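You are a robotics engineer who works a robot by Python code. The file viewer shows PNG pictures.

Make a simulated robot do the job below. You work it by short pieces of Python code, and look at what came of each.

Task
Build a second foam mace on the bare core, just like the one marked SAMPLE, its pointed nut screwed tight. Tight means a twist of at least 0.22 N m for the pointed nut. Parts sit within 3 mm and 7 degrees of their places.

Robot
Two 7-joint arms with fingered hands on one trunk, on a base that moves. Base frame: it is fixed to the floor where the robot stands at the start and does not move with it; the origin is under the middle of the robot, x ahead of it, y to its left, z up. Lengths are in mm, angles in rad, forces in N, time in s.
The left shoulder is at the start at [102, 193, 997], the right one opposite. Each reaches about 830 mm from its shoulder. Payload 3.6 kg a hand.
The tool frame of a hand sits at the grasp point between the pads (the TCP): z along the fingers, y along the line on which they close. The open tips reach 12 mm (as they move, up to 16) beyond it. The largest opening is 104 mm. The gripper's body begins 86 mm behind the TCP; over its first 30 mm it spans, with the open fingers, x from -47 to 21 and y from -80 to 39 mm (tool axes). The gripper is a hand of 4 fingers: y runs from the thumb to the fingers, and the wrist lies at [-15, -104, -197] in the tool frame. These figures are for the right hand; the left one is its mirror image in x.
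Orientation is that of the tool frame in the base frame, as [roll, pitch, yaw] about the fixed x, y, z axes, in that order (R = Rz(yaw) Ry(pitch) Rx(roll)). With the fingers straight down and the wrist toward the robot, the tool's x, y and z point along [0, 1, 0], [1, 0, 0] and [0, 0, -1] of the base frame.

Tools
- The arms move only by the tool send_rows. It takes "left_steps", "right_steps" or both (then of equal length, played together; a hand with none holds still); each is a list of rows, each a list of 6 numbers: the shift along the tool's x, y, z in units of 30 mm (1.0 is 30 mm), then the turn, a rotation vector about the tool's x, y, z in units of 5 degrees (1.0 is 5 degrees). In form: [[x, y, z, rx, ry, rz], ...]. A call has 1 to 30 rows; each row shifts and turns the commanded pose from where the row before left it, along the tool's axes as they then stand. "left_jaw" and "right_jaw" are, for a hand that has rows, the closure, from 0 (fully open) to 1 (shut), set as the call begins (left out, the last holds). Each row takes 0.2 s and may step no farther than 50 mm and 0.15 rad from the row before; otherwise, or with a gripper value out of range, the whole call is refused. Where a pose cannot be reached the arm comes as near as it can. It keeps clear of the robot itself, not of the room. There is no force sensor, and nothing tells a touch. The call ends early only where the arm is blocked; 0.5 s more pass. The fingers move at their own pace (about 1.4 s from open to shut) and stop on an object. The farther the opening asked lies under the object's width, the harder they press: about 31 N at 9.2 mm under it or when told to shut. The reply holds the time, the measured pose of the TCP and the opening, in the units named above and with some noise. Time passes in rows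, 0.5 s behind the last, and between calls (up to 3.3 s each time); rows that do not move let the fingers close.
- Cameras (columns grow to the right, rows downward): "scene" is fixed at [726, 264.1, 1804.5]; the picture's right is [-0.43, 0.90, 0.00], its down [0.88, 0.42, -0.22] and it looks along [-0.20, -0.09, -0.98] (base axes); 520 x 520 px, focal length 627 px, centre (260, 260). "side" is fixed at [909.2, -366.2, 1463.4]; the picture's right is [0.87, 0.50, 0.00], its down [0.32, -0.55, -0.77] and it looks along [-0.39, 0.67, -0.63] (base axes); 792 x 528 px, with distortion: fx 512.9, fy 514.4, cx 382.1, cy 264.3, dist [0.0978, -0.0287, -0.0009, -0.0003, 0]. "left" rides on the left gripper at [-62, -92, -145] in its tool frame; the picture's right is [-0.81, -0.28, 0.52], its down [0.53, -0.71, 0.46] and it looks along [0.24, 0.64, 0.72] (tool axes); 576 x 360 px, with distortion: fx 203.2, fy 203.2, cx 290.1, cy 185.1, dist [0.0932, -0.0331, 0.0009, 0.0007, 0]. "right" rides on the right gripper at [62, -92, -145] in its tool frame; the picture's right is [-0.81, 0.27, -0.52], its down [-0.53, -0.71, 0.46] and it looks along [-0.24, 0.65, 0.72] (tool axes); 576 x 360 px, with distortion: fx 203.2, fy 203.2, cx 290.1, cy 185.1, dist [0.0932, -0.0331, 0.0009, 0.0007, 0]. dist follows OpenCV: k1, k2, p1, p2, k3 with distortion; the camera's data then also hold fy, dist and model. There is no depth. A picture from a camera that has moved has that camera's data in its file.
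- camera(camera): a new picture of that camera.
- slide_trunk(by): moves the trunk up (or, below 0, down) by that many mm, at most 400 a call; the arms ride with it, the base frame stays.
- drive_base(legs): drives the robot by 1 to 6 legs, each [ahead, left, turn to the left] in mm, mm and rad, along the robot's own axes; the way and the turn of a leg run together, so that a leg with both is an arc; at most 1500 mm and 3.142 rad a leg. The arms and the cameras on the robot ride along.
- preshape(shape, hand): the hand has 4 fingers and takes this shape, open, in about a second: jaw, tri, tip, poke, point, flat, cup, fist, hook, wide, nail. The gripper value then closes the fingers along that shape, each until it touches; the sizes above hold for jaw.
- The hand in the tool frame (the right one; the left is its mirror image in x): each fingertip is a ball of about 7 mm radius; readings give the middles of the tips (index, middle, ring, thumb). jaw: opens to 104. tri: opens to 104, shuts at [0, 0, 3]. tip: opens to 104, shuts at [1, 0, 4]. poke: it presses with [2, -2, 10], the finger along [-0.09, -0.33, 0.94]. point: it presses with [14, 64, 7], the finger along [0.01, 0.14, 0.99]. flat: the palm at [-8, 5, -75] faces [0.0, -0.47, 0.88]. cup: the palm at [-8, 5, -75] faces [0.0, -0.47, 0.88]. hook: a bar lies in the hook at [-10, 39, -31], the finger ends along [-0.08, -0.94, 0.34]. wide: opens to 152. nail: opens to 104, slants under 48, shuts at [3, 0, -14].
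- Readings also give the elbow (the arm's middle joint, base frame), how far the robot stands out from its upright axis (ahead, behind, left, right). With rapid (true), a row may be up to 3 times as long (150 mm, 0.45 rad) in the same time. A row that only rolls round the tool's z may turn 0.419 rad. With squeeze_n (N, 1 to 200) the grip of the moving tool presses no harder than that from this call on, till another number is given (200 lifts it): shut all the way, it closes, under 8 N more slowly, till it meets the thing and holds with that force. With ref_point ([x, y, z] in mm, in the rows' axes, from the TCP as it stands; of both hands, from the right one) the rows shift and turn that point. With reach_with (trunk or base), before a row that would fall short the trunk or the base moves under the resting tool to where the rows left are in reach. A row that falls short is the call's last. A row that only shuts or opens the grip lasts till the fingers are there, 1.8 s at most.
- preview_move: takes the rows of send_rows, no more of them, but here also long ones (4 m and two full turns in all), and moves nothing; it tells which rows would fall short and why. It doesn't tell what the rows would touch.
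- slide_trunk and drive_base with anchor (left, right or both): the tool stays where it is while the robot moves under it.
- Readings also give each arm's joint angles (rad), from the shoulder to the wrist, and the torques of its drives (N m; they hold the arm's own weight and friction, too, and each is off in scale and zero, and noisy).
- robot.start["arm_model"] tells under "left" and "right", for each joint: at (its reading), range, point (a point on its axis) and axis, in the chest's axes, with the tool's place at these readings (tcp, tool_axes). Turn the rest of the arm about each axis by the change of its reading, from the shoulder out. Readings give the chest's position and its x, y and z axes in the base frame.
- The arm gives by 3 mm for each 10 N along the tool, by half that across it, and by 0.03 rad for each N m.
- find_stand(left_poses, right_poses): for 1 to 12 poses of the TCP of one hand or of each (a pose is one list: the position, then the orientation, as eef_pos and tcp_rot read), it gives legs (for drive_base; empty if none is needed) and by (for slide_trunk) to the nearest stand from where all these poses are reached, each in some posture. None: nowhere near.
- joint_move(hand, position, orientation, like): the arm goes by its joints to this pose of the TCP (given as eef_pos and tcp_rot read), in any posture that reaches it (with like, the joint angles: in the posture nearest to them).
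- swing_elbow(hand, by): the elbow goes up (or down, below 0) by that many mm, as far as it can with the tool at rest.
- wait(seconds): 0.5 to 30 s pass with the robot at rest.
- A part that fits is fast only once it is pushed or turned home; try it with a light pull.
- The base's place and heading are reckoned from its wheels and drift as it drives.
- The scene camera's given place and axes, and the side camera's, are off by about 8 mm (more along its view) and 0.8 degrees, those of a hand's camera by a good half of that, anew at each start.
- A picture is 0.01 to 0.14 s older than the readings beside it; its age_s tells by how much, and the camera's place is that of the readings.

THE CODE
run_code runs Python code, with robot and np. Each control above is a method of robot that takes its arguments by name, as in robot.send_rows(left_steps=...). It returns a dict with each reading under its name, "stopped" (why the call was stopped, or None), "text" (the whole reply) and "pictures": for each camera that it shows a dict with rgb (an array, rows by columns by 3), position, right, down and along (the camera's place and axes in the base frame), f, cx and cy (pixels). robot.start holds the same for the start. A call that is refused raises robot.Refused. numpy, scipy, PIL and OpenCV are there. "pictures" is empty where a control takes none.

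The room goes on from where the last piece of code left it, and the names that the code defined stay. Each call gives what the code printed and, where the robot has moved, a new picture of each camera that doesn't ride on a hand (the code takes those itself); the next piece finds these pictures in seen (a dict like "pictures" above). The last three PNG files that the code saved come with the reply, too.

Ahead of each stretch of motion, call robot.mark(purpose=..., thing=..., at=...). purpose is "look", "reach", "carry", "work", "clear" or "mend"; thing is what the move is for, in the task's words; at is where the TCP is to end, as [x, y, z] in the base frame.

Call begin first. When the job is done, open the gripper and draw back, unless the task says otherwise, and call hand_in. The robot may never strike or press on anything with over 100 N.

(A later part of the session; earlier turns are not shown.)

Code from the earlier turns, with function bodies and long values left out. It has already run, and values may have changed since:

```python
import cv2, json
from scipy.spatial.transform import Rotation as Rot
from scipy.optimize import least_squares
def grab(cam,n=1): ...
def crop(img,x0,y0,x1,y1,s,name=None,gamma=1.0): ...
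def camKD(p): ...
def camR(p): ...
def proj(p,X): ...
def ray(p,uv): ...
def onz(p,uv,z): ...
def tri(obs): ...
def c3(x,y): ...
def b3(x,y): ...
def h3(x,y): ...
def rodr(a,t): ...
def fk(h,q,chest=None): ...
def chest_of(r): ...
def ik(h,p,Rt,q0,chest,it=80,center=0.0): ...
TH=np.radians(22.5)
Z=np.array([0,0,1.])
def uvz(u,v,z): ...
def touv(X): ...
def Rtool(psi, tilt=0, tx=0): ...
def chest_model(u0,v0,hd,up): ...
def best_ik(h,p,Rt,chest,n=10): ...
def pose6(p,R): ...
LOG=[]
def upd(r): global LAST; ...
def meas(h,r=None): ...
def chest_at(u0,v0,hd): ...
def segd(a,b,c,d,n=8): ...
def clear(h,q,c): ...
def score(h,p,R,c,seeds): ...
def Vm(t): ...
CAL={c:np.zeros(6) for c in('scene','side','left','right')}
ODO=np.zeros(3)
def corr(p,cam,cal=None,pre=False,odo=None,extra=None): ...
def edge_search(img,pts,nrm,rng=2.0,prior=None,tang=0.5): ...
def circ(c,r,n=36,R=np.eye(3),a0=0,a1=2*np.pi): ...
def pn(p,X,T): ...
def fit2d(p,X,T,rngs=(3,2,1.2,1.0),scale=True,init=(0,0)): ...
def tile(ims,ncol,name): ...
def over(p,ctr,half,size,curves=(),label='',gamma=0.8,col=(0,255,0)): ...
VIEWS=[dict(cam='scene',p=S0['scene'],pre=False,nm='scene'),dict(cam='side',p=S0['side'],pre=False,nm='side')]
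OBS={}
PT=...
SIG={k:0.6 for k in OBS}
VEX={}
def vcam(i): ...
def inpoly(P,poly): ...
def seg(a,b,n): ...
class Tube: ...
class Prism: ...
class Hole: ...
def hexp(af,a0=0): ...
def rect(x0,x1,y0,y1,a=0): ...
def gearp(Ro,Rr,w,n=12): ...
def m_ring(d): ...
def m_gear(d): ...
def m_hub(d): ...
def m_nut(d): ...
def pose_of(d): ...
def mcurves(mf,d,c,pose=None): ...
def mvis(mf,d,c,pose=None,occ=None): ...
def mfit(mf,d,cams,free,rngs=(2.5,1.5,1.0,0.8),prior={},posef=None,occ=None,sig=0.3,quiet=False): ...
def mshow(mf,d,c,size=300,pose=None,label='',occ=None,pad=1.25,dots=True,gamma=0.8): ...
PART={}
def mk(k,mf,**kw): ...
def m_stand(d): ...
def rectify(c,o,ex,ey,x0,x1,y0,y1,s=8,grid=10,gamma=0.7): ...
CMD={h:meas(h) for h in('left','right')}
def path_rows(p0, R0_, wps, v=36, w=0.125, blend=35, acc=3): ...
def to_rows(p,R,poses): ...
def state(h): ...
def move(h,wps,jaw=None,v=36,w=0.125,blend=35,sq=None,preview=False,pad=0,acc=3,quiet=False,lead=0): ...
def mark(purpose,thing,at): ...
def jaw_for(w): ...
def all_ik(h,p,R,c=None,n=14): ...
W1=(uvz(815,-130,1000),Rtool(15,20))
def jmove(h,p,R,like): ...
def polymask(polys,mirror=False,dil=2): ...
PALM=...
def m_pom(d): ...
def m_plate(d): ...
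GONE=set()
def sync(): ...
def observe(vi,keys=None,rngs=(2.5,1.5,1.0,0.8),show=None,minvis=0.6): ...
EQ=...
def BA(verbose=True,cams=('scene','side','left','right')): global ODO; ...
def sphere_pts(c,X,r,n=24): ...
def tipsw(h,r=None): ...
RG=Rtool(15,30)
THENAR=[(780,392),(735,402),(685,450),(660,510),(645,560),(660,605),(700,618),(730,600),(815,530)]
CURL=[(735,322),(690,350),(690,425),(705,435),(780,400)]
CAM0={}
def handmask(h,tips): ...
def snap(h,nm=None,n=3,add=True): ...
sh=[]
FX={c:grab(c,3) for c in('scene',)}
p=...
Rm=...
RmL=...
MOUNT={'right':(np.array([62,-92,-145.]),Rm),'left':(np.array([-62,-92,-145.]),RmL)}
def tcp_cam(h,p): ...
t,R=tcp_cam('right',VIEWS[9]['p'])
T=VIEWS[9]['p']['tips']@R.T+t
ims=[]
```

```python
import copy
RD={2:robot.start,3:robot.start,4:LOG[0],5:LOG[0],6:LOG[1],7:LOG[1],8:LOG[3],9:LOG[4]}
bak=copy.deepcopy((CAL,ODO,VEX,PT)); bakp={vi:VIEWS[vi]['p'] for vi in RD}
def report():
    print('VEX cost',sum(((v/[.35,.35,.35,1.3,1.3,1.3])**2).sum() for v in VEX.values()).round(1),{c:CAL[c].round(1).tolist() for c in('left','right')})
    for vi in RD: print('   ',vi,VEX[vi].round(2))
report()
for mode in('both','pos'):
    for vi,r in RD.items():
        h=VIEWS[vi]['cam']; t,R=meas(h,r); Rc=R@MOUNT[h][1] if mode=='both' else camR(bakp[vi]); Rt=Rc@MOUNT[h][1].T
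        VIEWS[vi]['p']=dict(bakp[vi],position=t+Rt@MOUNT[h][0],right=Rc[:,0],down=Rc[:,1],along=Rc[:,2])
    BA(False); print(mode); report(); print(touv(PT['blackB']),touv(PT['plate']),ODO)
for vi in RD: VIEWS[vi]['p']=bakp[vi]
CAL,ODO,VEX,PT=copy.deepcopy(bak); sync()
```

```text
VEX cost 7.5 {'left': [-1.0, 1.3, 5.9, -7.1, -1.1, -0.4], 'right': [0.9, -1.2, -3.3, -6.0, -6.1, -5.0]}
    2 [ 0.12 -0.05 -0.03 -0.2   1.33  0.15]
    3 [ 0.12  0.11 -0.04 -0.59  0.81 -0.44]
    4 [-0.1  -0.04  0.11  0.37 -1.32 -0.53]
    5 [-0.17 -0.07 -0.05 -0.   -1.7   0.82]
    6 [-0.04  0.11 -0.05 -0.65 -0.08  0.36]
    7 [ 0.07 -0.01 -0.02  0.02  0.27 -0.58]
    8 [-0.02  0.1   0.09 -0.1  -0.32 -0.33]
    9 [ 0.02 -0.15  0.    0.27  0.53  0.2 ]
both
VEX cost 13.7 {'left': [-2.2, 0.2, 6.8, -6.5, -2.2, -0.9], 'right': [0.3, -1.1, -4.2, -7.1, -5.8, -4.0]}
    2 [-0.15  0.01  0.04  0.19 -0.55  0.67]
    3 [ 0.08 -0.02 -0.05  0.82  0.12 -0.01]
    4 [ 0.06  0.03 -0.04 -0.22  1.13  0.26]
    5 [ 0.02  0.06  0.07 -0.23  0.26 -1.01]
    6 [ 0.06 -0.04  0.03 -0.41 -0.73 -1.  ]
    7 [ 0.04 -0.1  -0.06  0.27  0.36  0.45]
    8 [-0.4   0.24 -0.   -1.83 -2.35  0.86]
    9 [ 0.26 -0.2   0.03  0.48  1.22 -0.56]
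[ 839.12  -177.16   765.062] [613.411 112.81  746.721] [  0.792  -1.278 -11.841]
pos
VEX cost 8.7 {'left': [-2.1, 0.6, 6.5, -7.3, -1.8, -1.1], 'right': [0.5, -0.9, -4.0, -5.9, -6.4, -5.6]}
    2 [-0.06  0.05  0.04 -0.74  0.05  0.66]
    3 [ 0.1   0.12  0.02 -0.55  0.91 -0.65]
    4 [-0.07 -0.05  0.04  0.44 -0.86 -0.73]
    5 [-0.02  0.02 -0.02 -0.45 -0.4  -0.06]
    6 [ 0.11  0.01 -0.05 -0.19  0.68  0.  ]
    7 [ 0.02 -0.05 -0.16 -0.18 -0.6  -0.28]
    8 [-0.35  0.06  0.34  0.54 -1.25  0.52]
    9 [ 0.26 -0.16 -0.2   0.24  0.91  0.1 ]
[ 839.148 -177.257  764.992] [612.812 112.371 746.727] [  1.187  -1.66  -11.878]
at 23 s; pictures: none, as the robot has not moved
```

```python
FIXOBS=[]
t,R=tcp_cam('right',VIEWS[9]['p']); tp=VIEWS[9]['p']['tips']; T=tp@R.T+t
c=corr(CAM0['right'],'right'); cs=corr(FX['scene'],'scene')
FIXOBS.append((CAM0['right'],'right',tp[0],proj(c,tp[0])[0]+[-0.9,0.7],0.7))
FIXOBS.append((CAM0['right'],'right',tp[3],proj(c,tp[3])[0]+[-1.5,1.8],1.5))
FIXOBS.append((FX['scene'],'scene',T[0],proj(cs,T[0])[0]+[0.5,-1.0],1.0))
FIXOBS.append((FX['scene'],'scene',T[3],proj(cs,T[3])[0]+[1.0,-1.4],1.0))
EXTRA=[]
def BA(verbose=True,cams=('scene','side','left','right')):
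    global ODO
    names=list(PT); hv=[i for i,v in enumerate(VIEWS) if v['cam'] in('left','right') and any(vi==i for _,vi in OBS)]
    x0=np.r_[np.concatenate([CAL[c] for c in cams]),ODO,np.concatenate([VEX.get(i,np.zeros(6)) for i in hv]),np.concatenate([PT[n] for n in names])]
    byv={}
    for (k,vi),u in OBS.items(): byv.setdefault(vi,[]).append((names.index(k),u,SIG[(k,vi)],k))
    byv={vi:(np.array([t[0] for t in l]),np.array([t[1] for t in l]),np.array([t[2] for t in l]),[t[3] for t in l]) for vi,l in byv.items()}
    nc=6*len(cams); X0=np.array([PT[n] for n in names])
    def un(x): return {c:x[6*i:6*i+6] for i,c in enumerate(cams)},x[nc:nc+3],dict(zip(hv,x[nc+3:nc+3+6*len(hv)].reshape(-1,6))),x[nc+3+6*len(hv):].reshape(-1,3)
    cache={}
    def f(x,raw=False):
        cal,odo,ex,X=un(x); r=[];rw={}
        for vi,(idx,u,s,kk) in byv.items():
            v=VIEWS[vi]; key=(vi,cal[v['cam']].tobytes(),odo.tobytes() if v['pre'] else 0,ex[vi].tobytes() if vi in ex else 0,X[idx].tobytes())
            if key not in cache: cache[key]=proj(corr(v['p'],v['cam'],cal[v['cam']],v['pre'],odo,ex.get(vi)),X[idx])-u
            e=cache[key]; rw[vi]=(kk,e)
            e=e/s[:,None]; n=np.linalg.norm(e,axis=1,keepdims=True)+1e-9; r.append((e/n*np.sqrt(4*np.log1p(n**2/4))).ravel())
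        if raw: return rw
        for j,(p,cn,Xf,uv,s) in enumerate(FIXOBS):
            key=('f',j,cal[cn].tobytes())
            if key not in cache: cache[key]=(proj(corr(p,cn,cal[cn]),Xf)[0]-uv)/s
            r.append(cache[key])
        for c in cams: r.append(cal[c]/(np.array([5,5,9,9,9,9.]) if c in('scene','side') else np.array([3,3,5,5,5,5.])))
        r.append(odo/[4,4,12.]); r.append(((X-X0)/100).ravel())
        for i in hv: r.append(ex[i]/[.7,.7,.7,1.1,1.1,1.1])
        r.append(np.array([(X[names.index(a),2]-X[names.index(b),2]-o)/s for a,b,o,s in EQ]))
        for g in EXTRA: r.append(np.atleast_1d(g(cal,dict(zip(names,X)))))
        return np.concatenate(r)
    s=least_squares(lambda y:f(x0+y),np.zeros(len(x0)),max_nfev=20,ftol=1e-5); xs=x0+s.x; cal,odo,ex,X=un(xs)
    CAL.update({c:v.copy() for c,v in cal.items()}); ODO=odo.copy(); VEX.update(ex); PT.update(dict(zip(names,X))); sync()
    sd=np.sqrt(np.diag(np.linalg.inv(s.jac.T@s.jac))); sc,so,_,sX=un(sd)
    if verbose:
        for c in cams: print(c,CAL[c].round(2),'+-',sc[c].round(2))
        for vi,(kk,e) in f(xs,True).items():
            if verbose>1 or vi>=len(VIEWS)-3: print(VIEWS[vi]['nm'],len(kk),'rms %.2f'%np.sqrt((e**2).mean()),VEX[vi].round(1) if vi in VEX else '',[(k,x.round(1).tolist()) for k,x in zip(kk,e) if np.linalg.norm(x)>0.45])
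        print('; '.join('%s %s'%(n,touv(PT[n]).round(1)) for n in names if n not in GONE),'sd',sX[names.index('plate')].round(2))
BA()
def vtcp(vi):
    # tool pose in the calibrated world, as the hand camera sees it
    v=VIEWS[vi]; c=vcam(vi); c0=corr(CAM0[v['cam']],v['cam']); Rt=camR(c)@camR(c0).T
    return c['position']-Rt@c0['position'],Rt
t,R=vtcp(9); print(touv(t),touv(CMD['right'][0]),np.degrees(Rot.from_matrix(R@RG.T).as_rotvec()))
```

```text
scene [-7.54  5.87  5.99  2.97 -1.86 15.48] +- [2.06 2.22 1.59 2.07 1.99 2.31]
side [-4.28  0.82 -6.22 -3.38  6.58  2.92] +- [1.91 1.8  1.61 1.48 2.14 1.93]
left [-0.97  0.35  5.86 -7.1  -1.5  -1.03] +- [1.46 1.27 1.63 1.93 1.76 1.98]
right [ 1.93 -2.   -2.95 -5.65 -6.08 -5.53] +- [0.62 0.66 1.35 1.4  1.76 1.97]
r2 10 rms 0.08 [ 0.2 -0.  -0.   0.1  0.1 -0.4] []
r8 7 rms 0.09 [ 0.   0.1  0.1  0.  -0.3 -0.3] []
r9 5 rms 0.04 [ 0.2 -0.3 -0.   0.1  0.5  0.2] []
white [553.6 252.8 749.6]; orange [584.8 -33.  749.7]; cap [ 572.6 -150.9  753.2]; grey [691.3  -0.4 788.7]; yellow [776.8   9.4 751.7]; brownA [ 715.2 -153.3  766.4]; brownB [748.5 -82.6 766.4]; green [845.5 -98.4 749.8]; blackA [ 840.6 -264.8  766.5]; blackB [ 840.  -178.7  766.6]; hub [753.7 111.3 811.2]; nuttip [640.7 245.  790.6]; screw [651.1  72.  749.8]; rodtip [ 612.7  111.2 1090.6]; plate [614.1 110.5 748.2] sd [0.89 0.97 1.37]
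[ 837.526 -181.59   793.368] [ 838.75  -181.7    792.911] [-0.04   0.045  0.108]
at 23 s; pictures: none, as the robot has not moved
```

```python
def resync(h,vi=None,k=0.5):
    t,R=vtcp(vi) if vi is not None else meas(h)
    dR=Rot.from_matrix(R@CMD[h][1].T).as_rotvec(); CMD[h]=(t,Rot.from_rotvec(dR*k).as_matrix()@CMD[h][1])
PIN=np.array([0.3,-0.4,3.6])
def grip(h,jaw,sq=None,n=1):
    kw={h+'_steps':[[0.]*6]*n,h+'_jaw':float(jaw)}
    if sq is not None: kw['squeeze_n']=sq
    r=upd(robot.send_rows(**kw)); state(h); return r
resync('right',9)
g=PT['blackB']-Z*11.5-RG@PIN
mark('reach','black grip ring',g)
move('right',[(g,RG)],v=20)
grip('right',1.0,10)
p=snap('right'); vi=len(VIEWS)-1
c=vcam(vi); mf,d=PART['blackB']
tile([crop(p['rgb'],200,140,380,320,4,None,0.7),mshow(mf,d,c,720,pad=2.5,gamma=0.7)],2,'a.png')
```

```text
right t=24.3 uvz [ 841.2 -182.8  755.9] err [ 0.2 -2.2 -2.1] [-0.21 -0.03  0.11] open 61.8 tips [0.1, 37.3, 4.3] [-0.4, -38.3, 2.5] 
   q [ 1.23  0.57 -0.67  0.72  1.64 -0.87 -0.45] elbow [ 497. -299. 1012.] chest z 1199.7
right t=26.4 uvz [ 841.3 -182.7  756.1] err [ 0.4 -2.1 -1.9] [-0.21 -0.03  0.11] open 26.1 tips [0.8, 16.8, 4.1] [-0.3, -24.0, 3.4] 
   q [ 1.23  0.57 -0.67  0.72  1.64 -0.87 -0.45] elbow [ 497. -299. 1012.] chest z 1199.7
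at 26 s; pictures: scene, side, a.png
```

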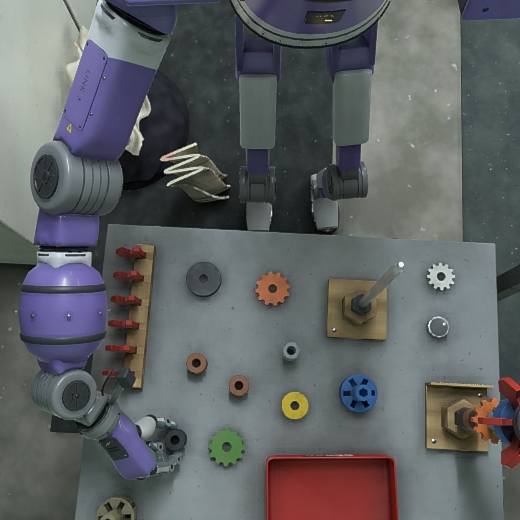

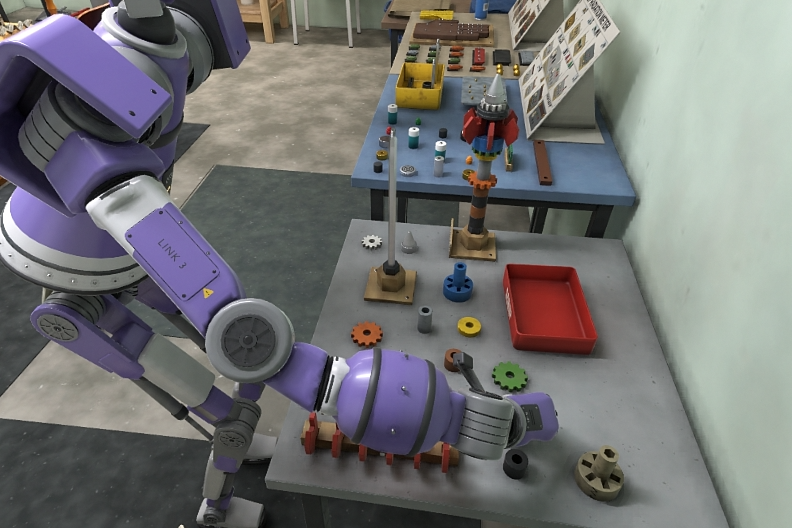

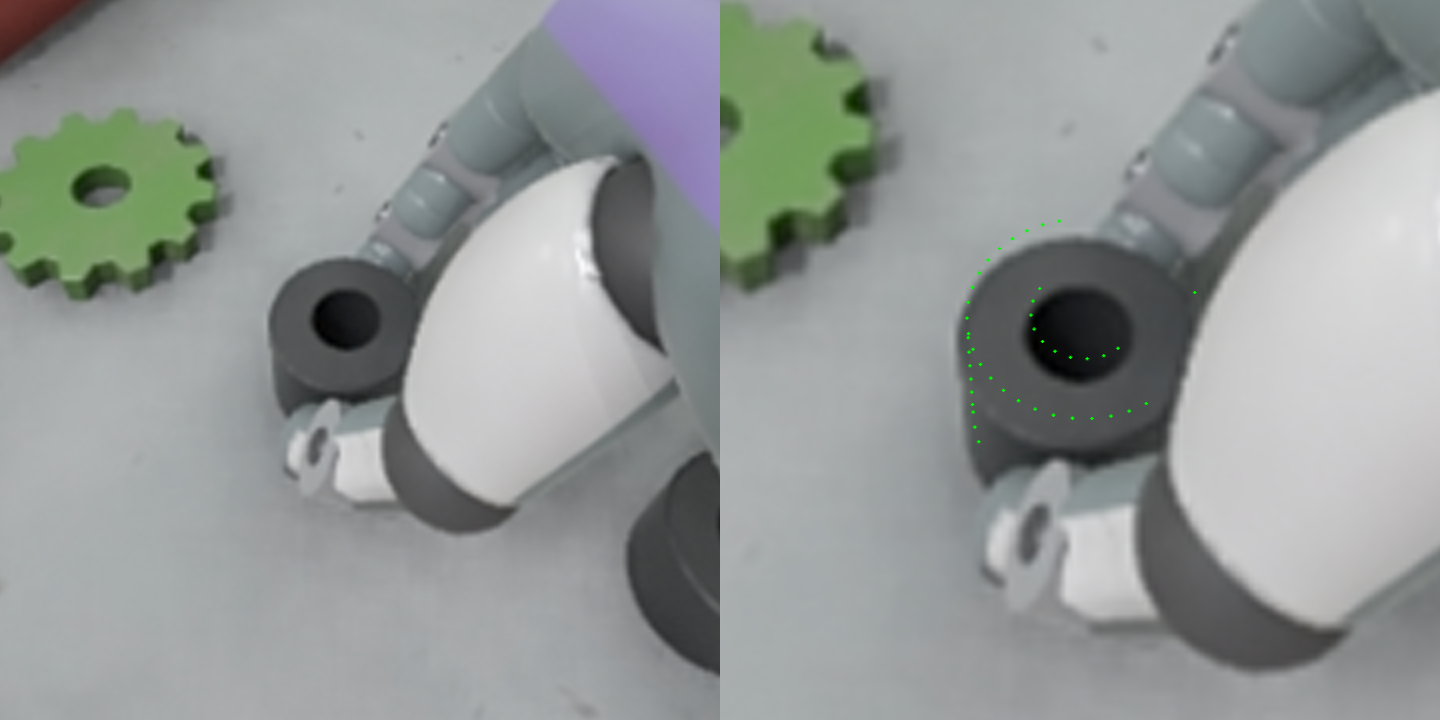

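```python
def handmask(h,tips):
    m=polymask([PALM,THENAR,CURL],h=='left',2 if h=='right' else 3).astype(np.uint8); c=corr(CAM0[h],h)
    mir=lambda q:(np.array([2*290.1-4-q[0],q[1]]) if h=='left' else q)
    a=proj(c,tips[3]+[0,0,2])[0]; b=mir(h3(680,575)); cv2.line(m,tuple(a.round().astype(int)),tuple(b.round().astype(int)),1,27)
    return m>0
VIEWS[10]['p']['mask']=handmask('right',VIEWS[10]['p']['tips'])
GONE.add('blackB')
sh=[]; observe(10,show=sh,rngs=(4,2.5,1.5,1,0.8)); BA()
t,R=vtcp(10); print('tcp by cam',touv(t),'cam raw',touv(tcp_cam('right',VIEWS[10]['p'])[0]),'cmd',touv(CMD['right'][0]))
sc=corr(grab('scene',3),'scene')
mf,d=PART['blackB']; d=dict(d,tu=0,tv=0); d['u']-=3
d1=mfit(mf,d,[vcam(10)],['u','v','z','tu','tv'],rngs=(4,2.5,1.5,1,0.8))
d2=mfit(mf,d1,[vcam(10),sc],['u','v','z','tu','tv'],rngs=(1.5,1,0.8))
print('was',touv(PT['blackB'])); tt,RR=pose_of(d2); print('centre in tool',R.T@(tt-RR[:,2]*13-t))
tile([mshow(mf,d2,vcam(10),500,pad=1.6,gamma=0.6),mshow(mf,d2,sc,500,pad=2.5,gamma=0.6)],2,'a.png')
```

```text
r10 brownB(1.5,0.4|0.53) yellow(0.7,0.3|0.50) green(0.2,0.5|0.62)
scene [-7.5   5.67  5.51  2.89 -1.82 15.39] +- [2.06 2.21 1.52 2.05 1.98 2.28]
side [-4.55  1.45 -6.79 -2.89  6.66  2.65] +- [1.9  1.77 1.54 1.46 2.12 1.91]
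left [-1.14  0.57  5.62 -7.16 -1.69 -0.88] +- [1.44 1.24 1.59 1.91 1.74 1.95]
right [ 1.93 -2.05 -3.17 -5.7  -6.1  -5.53] +- [0.61 0.66 1.3  1.32 1.73 1.93]
r8 7 rms 0.09 [ 0.   0.2  0.3  0.1 -0.3 -0.3] []
r9 5 rms 0.05 [ 0.3 -0.   0.4  0.3  0.1  0.2] []
r10 3 rms 0.08 [-0.1 -0.3 -0.5 -0.4  0.6 -0.1] []
white [553.4 253.1 749.3]; orange [584.6 -32.9 749.3]; cap [ 572.4 -150.9  752.7]; grey [691.2  -0.2 788.4]; yellow [776.7   9.5 751.5]; brownA [ 715.1 -153.4  765.9]; brownB [748.5 -82.5 765.9]; green [845.5 -98.4 749.3]; blackA [ 840.7 -264.9  766.1]; hub [753.6 111.5 811. ]; nuttip [640.5 245.3 790.4]; screw [651.   72.1 749.4]; rodtip [ 612.5  111.4 1090.5]; plate [613.9 110.7 747.8] sd [0.84 0.96 1.26]
tcp by cam [ 840.458 -181.694  756.425] cam raw [ 840.636 -181.656  755.84 ] cmd [ 840.921 -180.619  758.033]
u=833.84(0.45) v=-181.58(0.29) z=772.25(0.88) tu=-1.70(0.72) tv=0.71(0.64) n [57] cost 0.34
u=835.26(0.13) v=-180.66(0.10) z=769.38(0.25) tu=0.34(0.44) tv=-0.91(0.43) n [56, 71] cost 0.72
was [ 840.058 -178.77   766.125]
centre in tool [ 2.037 -4.527  1.215]
at 26 s; pictures: a.png
```

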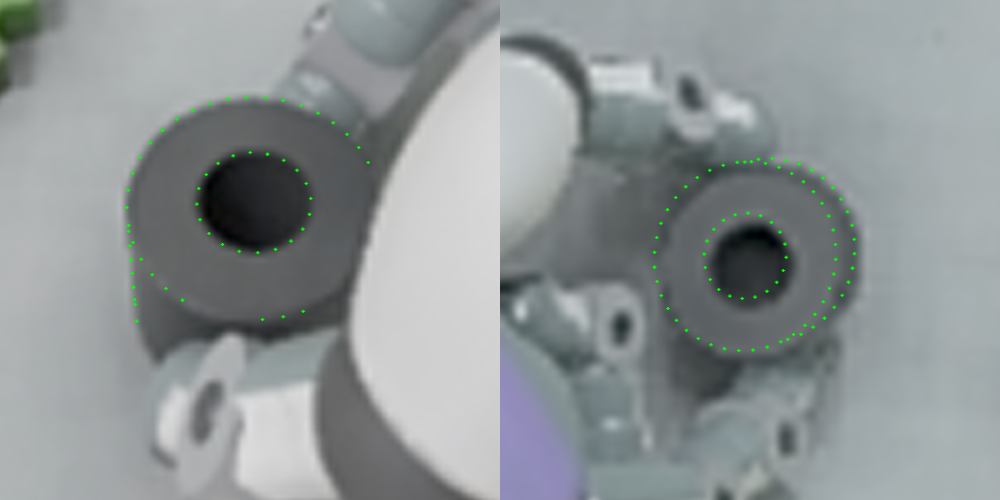

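```python
mf,d=PART['blackB']; d=dict(d,tu=0,tv=0); d['u']-=3.5; d['v']-=1
d1=mfit(mf,d,[vcam(10)],['u','v','Ro','ri'],rngs=(3,2,1.5,1,0.8))
d3=mfit(mf,d,[sc],['u','v','Ro','ri'],rngs=(2,1.5,1,0.8))
d2=mfit(mf,dict(d1,Ro=16,ri=7.2),[vcam(10),sc],['u','v','z','tu','tv'],rngs=(1.5,1,0.8))
tt,RR=pose_of(d2); print('centre in tool',R.T@(tt-RR[:,2]*13-t))
for k in('brownB','blackA','yellow'):
    for vi in(8,9):
        print(k,vi,end=' '); mfit(m_ring,PART[k][1],[vcam(vi)],['u','v','Ro','ri','h'],rngs=(1.5,1,0.8))
tile([mshow(mf,d2,vcam(10),500,pad=1.6,gamma=0.6),mshow(mf,d2,sc,500,pad=2.5,gamma=0.6)],2,'a.png')
```

```text
u=837.11(0.07) v=-179.73(0.07) Ro=16.33(0.07) ri=7.45(0.07) n [55] cost 0.36
u=836.99(0.10) v=-179.59(0.10) Ro=15.63(0.08) ri=7.26(0.12) n [80] cost 0.48
u=836.86(0.10) v=-179.75(0.08) z=766.57(0.19) tu=0.75(0.36) tv=-0.53(0.38) n [55, 81] cost 0.60
centre in tool [ 1.125 -2.814  3.942]
brownB 8 u=748.53(0.09) v=-82.32(0.09) Ro=16.25(0.08) ri=7.29(0.12) h=28.31(1.65) n [77] cost 0.38
brownB 9 u=748.51(0.04) v=-82.24(0.07) Ro=16.30(0.05) ri=7.41(0.07) h=26.12(0.25) n [91] cost 0.43
blackA 8 u=840.53(0.10) v=-265.11(0.10) Ro=16.26(0.08) ri=7.20(0.11) h=25.65(0.69) n [91] cost 0.35
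blackA 9 u=840.65(0.08) v=-265.40(0.05) Ro=16.41(0.04) ri=7.47(0.07) h=25.36(0.36) n [81] cost 0.28
yellow 8 u=776.64(0.07) v=9.45(0.11) Ro=21.77(0.06) ri=7.12(0.14) h=0.31(0.42) n [112] cost 0.16
yellow 9 u=776.81(0.06) v=9.67(0.11) Ro=21.62(0.06) ri=7.29(0.10) h=11.26(0.21) n [90] cost 0.47
at 26 s; pictures: a.png
```

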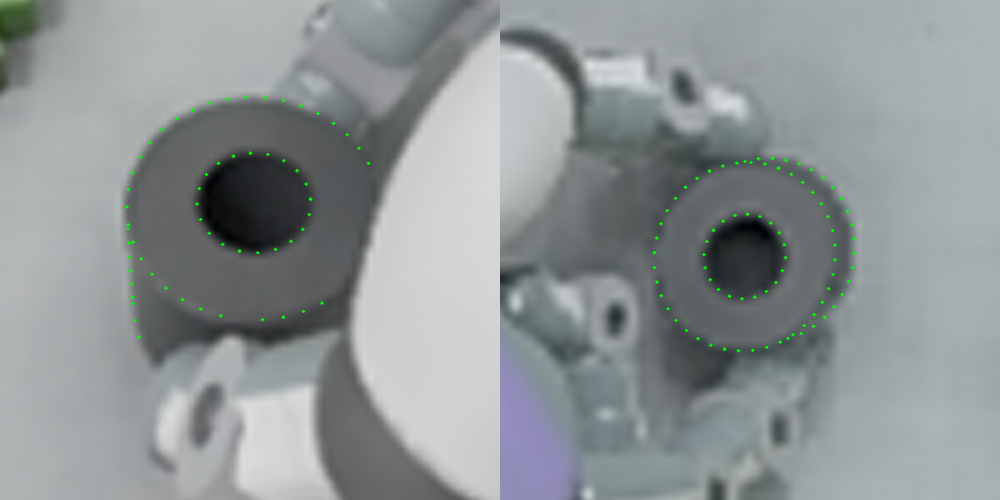

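```python
for k in('brownA','brownB','blackA','blackB'): PART[k][1].update(Ro=16.3,ri=7.35,h=26)
PART['yellow'][1].update(Ro=21.6,ri=7.3,h=11)
HELD=dict(k='blackB',t=R.T@(tt-t),R=R.T@RR)   # top centre of the part, in the tool frame
resync('right',10)
p0=CMD['right'][0]; XH=np.cross(Z,RG[:,1])
tip=PT['rodtip']
goal=tip+Z*(26+8)-RG@HELD['t']
mark('carry','black grip ring',goal)
wps=[(p0+Z*70,RG),(goal-XH*110+Z*0,RG),(goal-XH*42,RG)]
move('right',wps,preview=True)
move('right',wps,blend=60)
p=snap('right'); pl=snap('left'); FX={c:grab(c,4) for c in('scene','side')}
crop(p['rgb'],0,0,576,360,2.2,'a.png');crop(pl['rgb'],0,0,576,360,2.2,'b.png');
```

```text
17 rows; every row is in reach
right fingertips at the last pose, as now bent (base frame): [[567.0, 318.0, 1113.0], [572.0, 276.0, 1156.0], [581.0, 260.0, 1155.0], [535.0, 292.0, 1113.0]]
right t=30.2 uvz [ 630.2   70.3 1117.4] err [3.2 1.4 3. ] [-0.21 -0.03  0.11] open 25.4 tips [0.8, 16.8, 4.1] [0.3, -22.6, 3.3] 
   q [ 1.7   0.62 -0.86  2.26  1.14 -1.52  1.42] elbow [ 546. -307. 1123.] chest z 1200.7
at 30 s; pictures: scene, side, a.png, b.png
```

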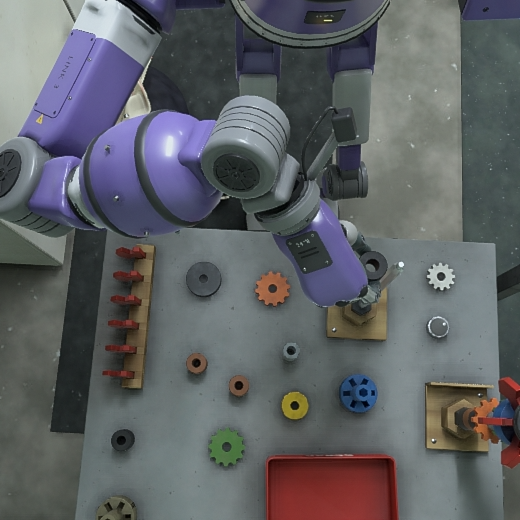

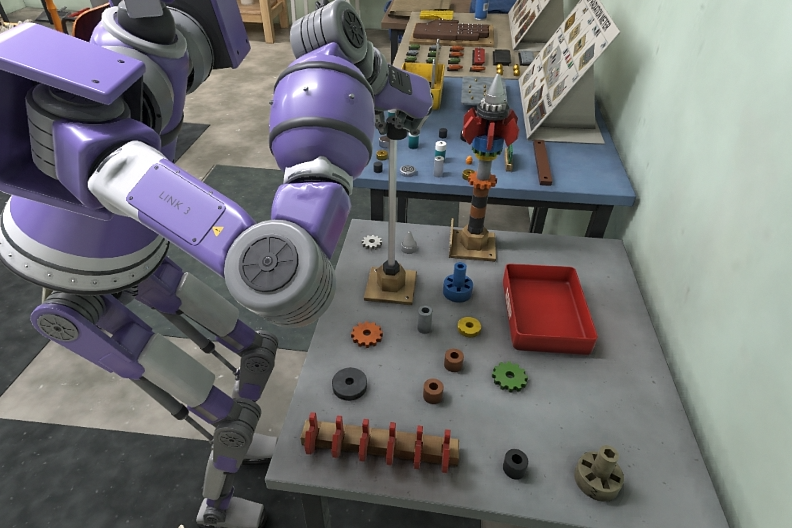

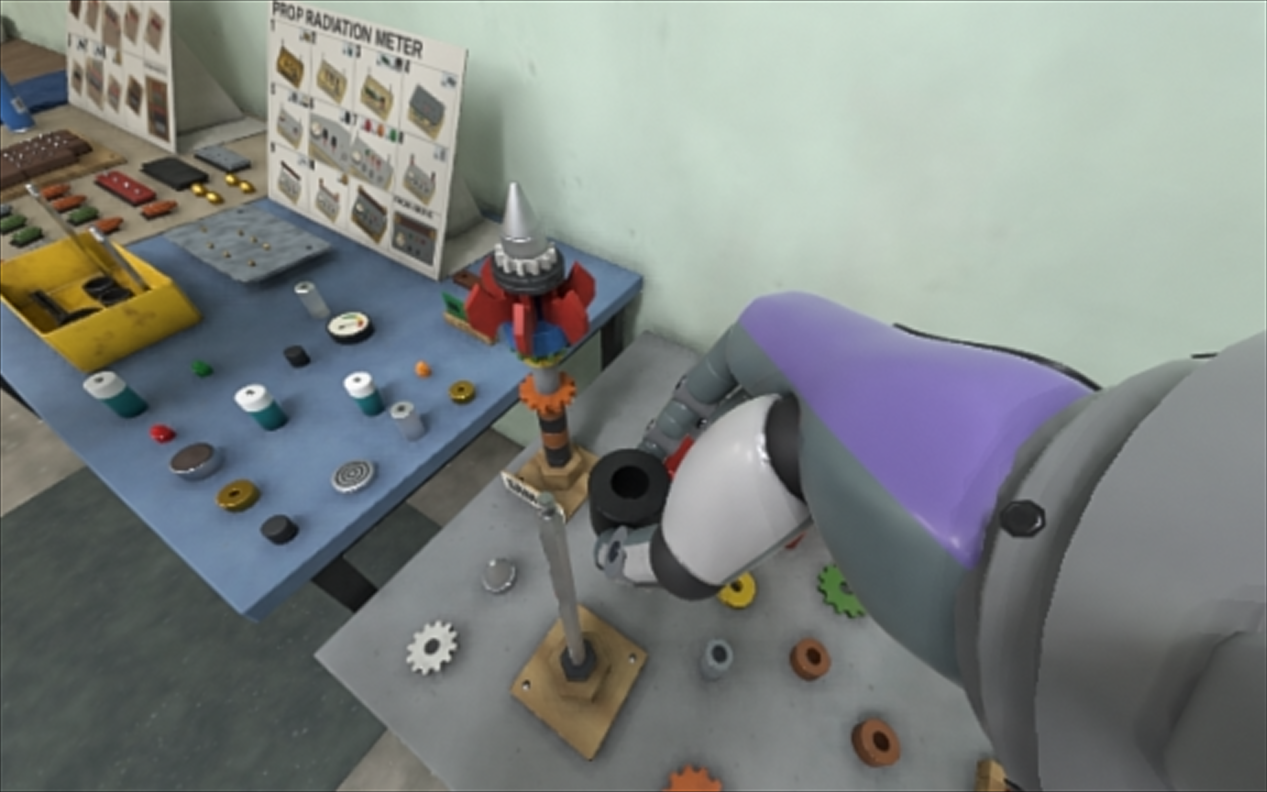

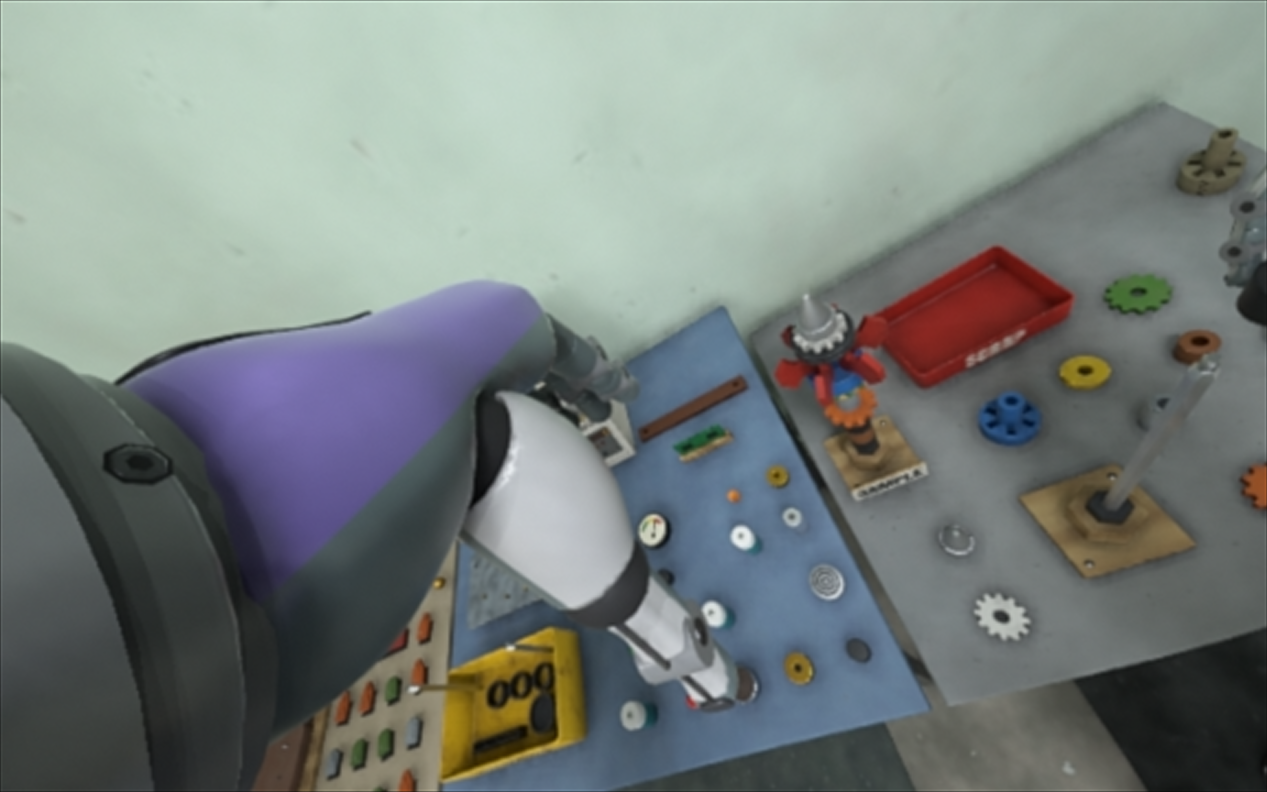

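```python
sh=[]; observe(11,show=sh,rngs=(4,2.5,1.5,1,0.8)); BA()
def m_rod(d): return [Prism(hexp(d['af'],30),-d['L'],-d['ls'],ne=1,nv=26,ends=(0,1)),Tube(-d['ls'],0,d['rs'],n=14,ns=4,ends=(0,1))]
u,v,z=touv(PT['rodtip']); ROD=dict(u=u,v=v,z=z,af=12,L=285,ls=16,rs=4,yaw=-0.6,tu=0,tv=0)
ims=[]
for vi in(0,1,11,4,6,2):
    c=vcam(vi); a=mvis(m_rod,ROD,dict(c,mask=None)); ctr=proj(c,PT['rodtip']-Z*14)[0]
    ims.append(over(c,ctr,20,420,[],VIEWS[vi]['nm'],gamma=0.9))
tile(ims,3,'a.png')
ims=[]
for vi in(0,1,11,4,6,2):
    c=vcam(vi); a=mvis(m_rod,ROD,dict(c,mask=None)); ctr=proj(c,PT['rodtip']-Z*14)[0]
    ims.append(over(c,ctr,20,420,[a[2][a[4]]],VIEWS[vi]['nm'],gamma=0.9))
tile(ims,3,'b.png')
crop(VIEWS[11]['p']['rgb'],200,75,285,235,8,'c.png',0.7);
```

```text
r11 brownA(-1.8,-1.7|0.67) brownB(-1.5,-1.6|0.79) grey(-1.3,-1.5|0.55) white(-1.0,-1.5|0.73) nuttip(-0.9,-0.9|0.59) plate(-1.2,-1.3|0.58)
scene [-7.15  5.18  4.14  2.72 -1.3  18.2 ] +- [2.   2.18 1.41 2.03 1.92 1.76]
side [-6.16  0.07 -7.35 -3.29  8.58  4.69] +- [1.75 1.69 1.43 1.42 1.82 1.64]
left [-2.69  0.52  5.5  -5.27 -0.51  0.92] +- [1.33 1.21 1.49 1.68 1.65 1.66]
right [ 1.78 -2.46 -4.17 -6.89 -3.86 -3.62] +- [0.57 0.63 1.23 1.15 1.41 1.56]
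r10 3 rms 0.08 [-0.4 -0.4 -0.4 -0.4  0.5 -0.1] []
r11 6 rms 0.09 [ 1.   0.7 -0.2 -0.9  1.4 -0.4] []
white [554.1 254.3 749.8]; orange [584.4 -32.1 749.8]; cap [ 571.9 -150.2  753.2]; grey [691.3   0.3 788.9]; yellow [776.9   9.8 752. ]; brownA [ 714.7 -153.   766.5]; brownB [748.3 -82.2 766.5]; green [845.4 -98.4 749.9]; blackA [ 840.1 -265.1  766.7]; hub [754.  112.  811.5]; nuttip [641.2 246.2 790.7]; screw [651.2  72.8 749.9]; rodtip [ 612.7  112.2 1091.3]; plate [614.1 111.7 748.1] sd [0.76 0.84 1.24]
at 30 s; pictures: a.png, b.png, c.png
```

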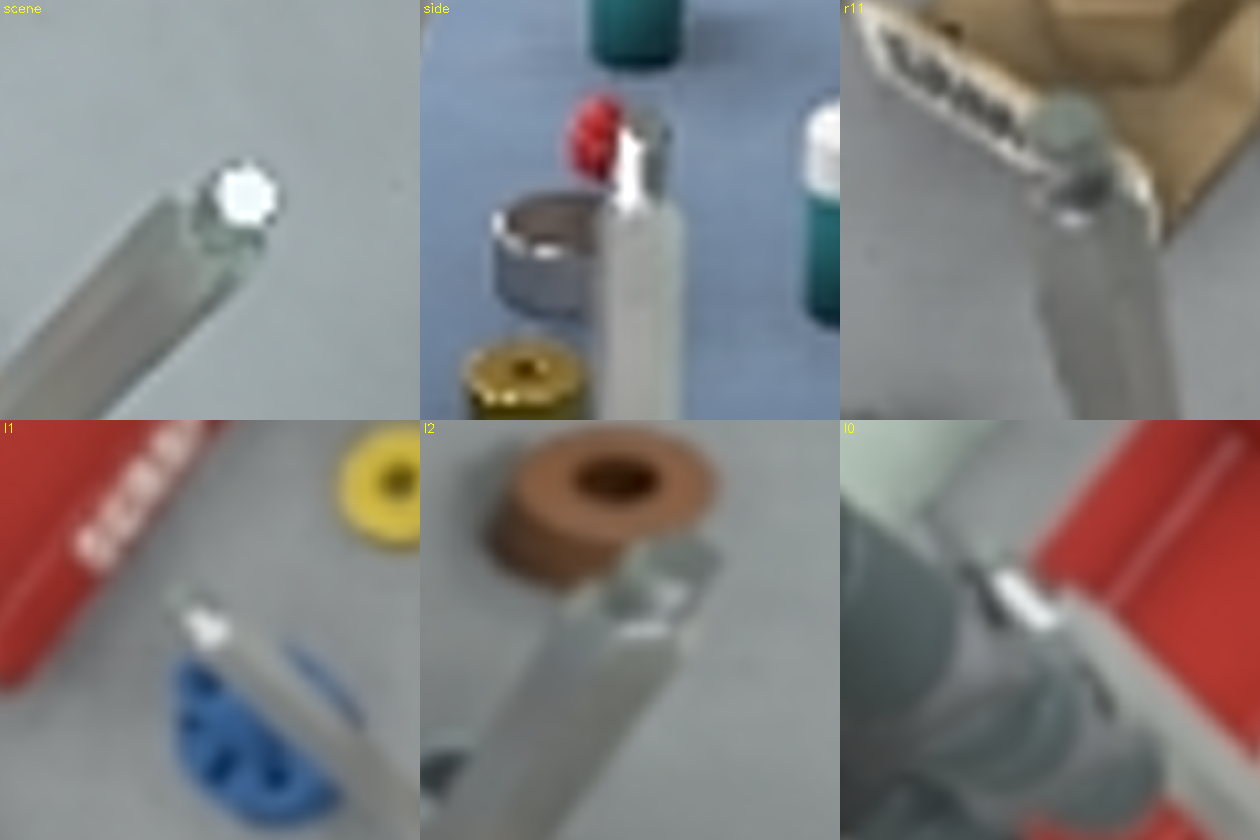

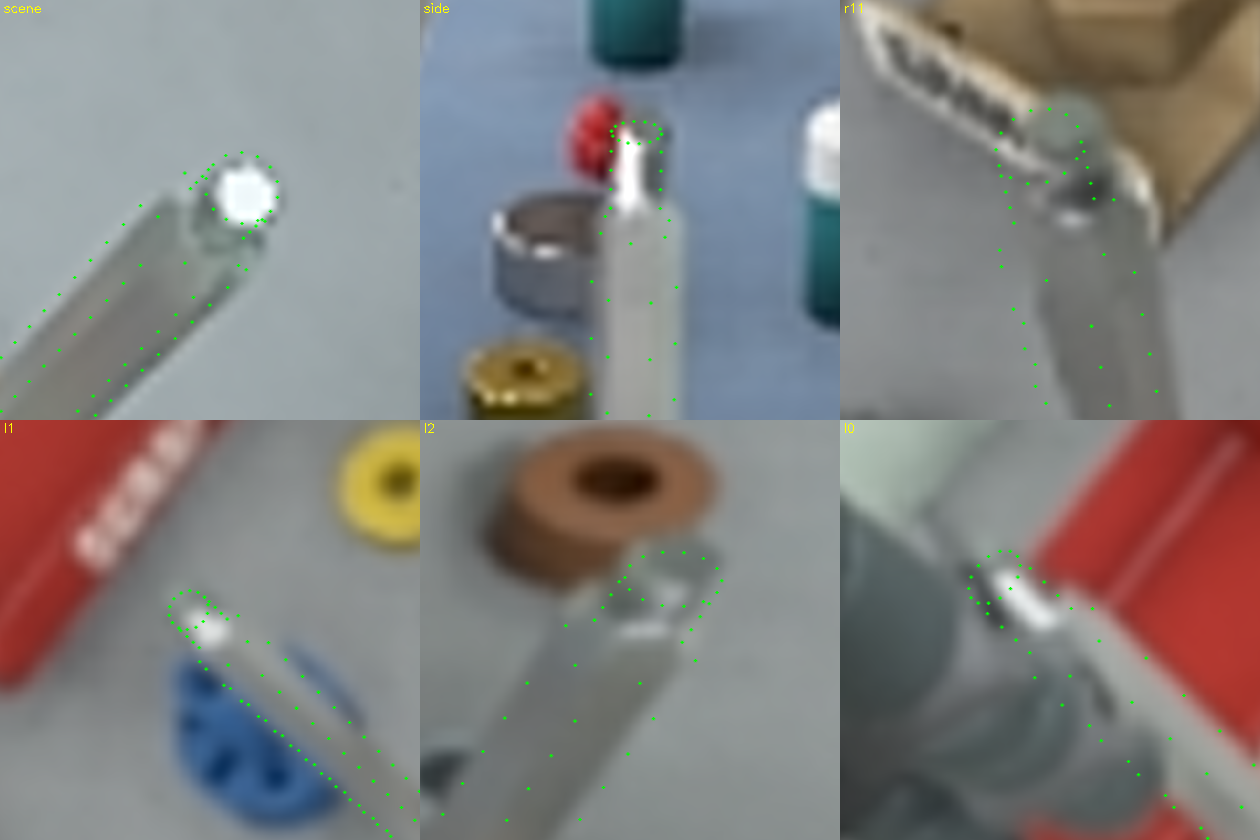

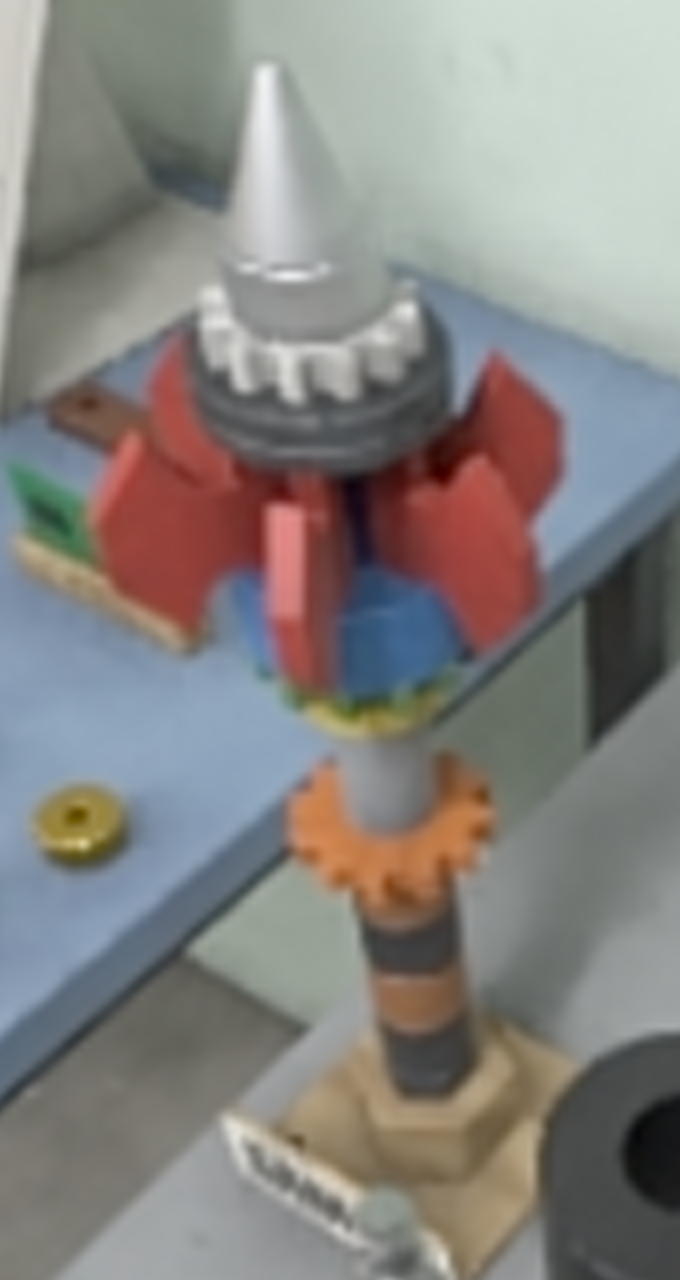

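```python
def m_rod(d): return [Prism(hexp(d['af'],30),-d['L'],-d['ls'],ne=0,nv=int(d.get('nv',26))),Tube(-d['ls'],0,d['rs'],n=16,ns=4,ends=(0,1))]
ROD.update(z=1093,u=613.3,v=112,af=11,ls=18,L=285)
ROD=mfit(m_rod,ROD,[vcam(0),vcam(1)],['u','v','z','af','rs','tu','tv'],rngs=(1.5,1,0.8))
man={0:(246,195),1:(222,120),11:(226,125),6:(252,142)}
for vi,q in man.items():
    ctr=proj(vcam(vi),PT['rodtip']-Z*14)[0]; uv=ctr-20+(np.array(q)+.5)/10.5-.5; man[vi]=uv
for vi,uv in man.items(): OBS[('rodtip',vi)]=uv; SIG[('rodtip',vi)]={0:.2,1:.4,11:.25,6:.5}[vi]
OBS.pop(('rodtip',4),None)
BA()
u,v,z=touv(PT['rodtip']); ROD.update(u=u,v=v,z=z)
ROD=mfit(m_rod,ROD,[vcam(0),vcam(1),vcam(11)],['u','v','z','af','rs','tu','tv'],rngs=(1.5,1,0.8))
ims=[]
for vi in(0,1,11,6):
    c=vcam(vi); a=mvis(m_rod,ROD,dict(c,mask=None)); ctr=proj(c,PT['rodtip']-Z*20)[0]
    ims.append(over(c,ctr,26,400,[a[2][a[4]]],VIEWS[vi]['nm'],gamma=0.9))
for vi in(0,1,11,6):
    c=vcam(vi); a=mvis(m_rod,ROD,dict(c,mask=None)); ctr=proj(c,PT['rodtip']-Z*250)[0]
    ims.append(over(c,ctr,26,400,[a[2][a[4]]],VIEWS[vi]['nm'],gamma=0.9))
tile(ims,4,'a.png')
t,R=pose_of(ROD); print('foot',touv(t-R[:,2]*292))
```

```text
u=613.57(0.11) v=112.60(0.13) z=1091.47(0.28) af=11.90(0.10) rs=3.19(0.08) tu=-0.20(0.08) tv=-0.19(0.05) n [86, 119] cost 0.48
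scene [-9.99  6.37  4.68  3.78  1.07 17.35] +- [1.41 1.64 1.36 1.46 1.43 1.71]
side [-4.7  -0.01 -6.78 -3.35  7.24  5.37] +- [1.63 1.63 1.39 1.38 1.74 1.52]
left [-2.06  0.02  5.27 -5.73 -0.93  0.91] +- [1.28 1.14 1.47 1.59 1.59 1.65]
right [ 1.46 -2.52 -4.25 -6.96 -3.15 -4.42] +- [0.56 0.62 1.23 1.1  1.39 1.53]
r10 3 rms 0.08 [-0.2 -0.5 -0.5 -0.4  0.5 -0.1] []
r11 7 rms 0.12 [ 0.6  0.7 -0.3 -0.8  1.8 -0.8] []
white [554.  253.9 750.1]; orange [584.5 -32.4 750.2]; cap [ 572.1 -150.3  753.7]; grey [691.3   0.1 789.1]; yellow [776.8   9.6 752.2]; brownA [ 714.8 -153.2  766.8]; brownB [748.3 -82.4 766.8]; green [845.3 -98.5 750.2]; blackA [ 840.1 -265.   767. ]; hub [754.  111.6 811.6]; nuttip [641.1 245.8 790.9]; screw [651.2  72.5 750.2]; rodtip [ 614.5  110.9 1093.5]; plate [614.1 111.4 748.4] sd [0.76 0.83 1.24]
u=614.51(0.07) v=110.86(0.09) z=1093.87(0.20) af=11.85(0.08) rs=3.30(0.07) tu=0.13(0.05) tv=0.03(0.03) n [83, 117, 104] cost 0.53
foot [614.369 111.534 801.867]
at 30 s; pictures: a.png
```

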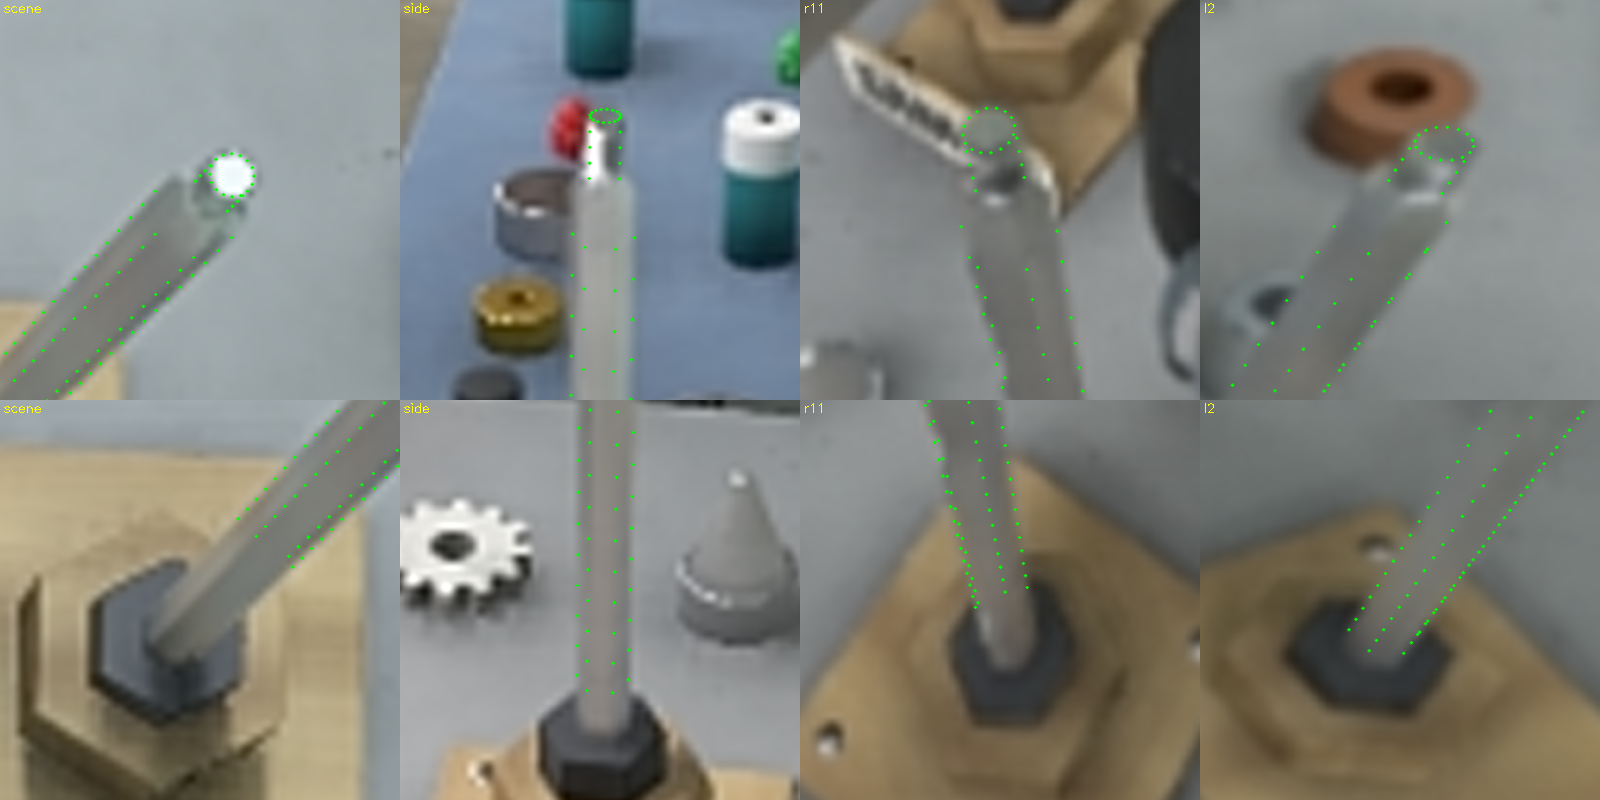

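```python
def held_guess(vi):
    t,R=vtcp(vi); mf,d=PART[HELD['k']]; return mf,dict_from_pose(d,R@HELD['t']+t,R@HELD['R'])
def dict_from_pose(d,t,R):
    u,v,z=touv(t); a=Rot.from_matrix(rodr(Z,-TH)@R).as_euler('XYZ',degrees=True)
    return dict(d,u=float(u),v=float(v),z=float(z),tu=float(a[0]),tv=float(a[1]),yaw=float(a[2]))
def set_held(d,vi):
    t,R=vtcp(vi); tt,RR=pose_of(d); old=HELD['t'].copy(); HELD.update(t=R.T@(tt-t),R=R.T@RR); print('in hand',HELD['t'].round(2),'was',old.round(2))
mf,d=held_guess(11); print({k:round(d[k],2) for k in('u','v','z','tu','tv')})
sc=corr(FX['scene'],'scene'); sd=corr(FX['side'],'side')
d1=mfit(mf,d,[vcam(11)],['u','v','tu','tv'],rngs=(3,2,1.5,1,0.8))
d3=mfit(mf,d1,[sc],['u','v'],rngs=(2,1.5,1,0.8))
d2=mfit(mf,d1,[vcam(11),sc],['u','v','z','tu','tv'],rngs=(1.5,1,0.8))
set_held(d2,11)
tile([mshow(mf,d2,c,500,pad=1.8,gamma=0.6) for c in(vcam(11),sc,sd)],3,'a.png')
```

```text
{'u': 624.63, 'v': 72.72, 'z': 1126.14, 'tu': 0.64, 'tv': -0.48}
u=625.18(0.08) v=73.18(0.08) tu=-0.87(0.53) tv=0.56(0.52) n [55] cost 0.41
u=624.40(0.08) v=72.66(0.08) n [73] cost 0.49
u=624.49(0.07) v=72.57(0.07) z=1127.27(0.13) tu=-0.33(0.38) tv=-0.03(0.39) n [53, 75] cost 0.46
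in hand [ 7.97 -3.13 -8.42] was [ 7.5  -2.96 -7.39]
at 30 s; pictures: a.png
```

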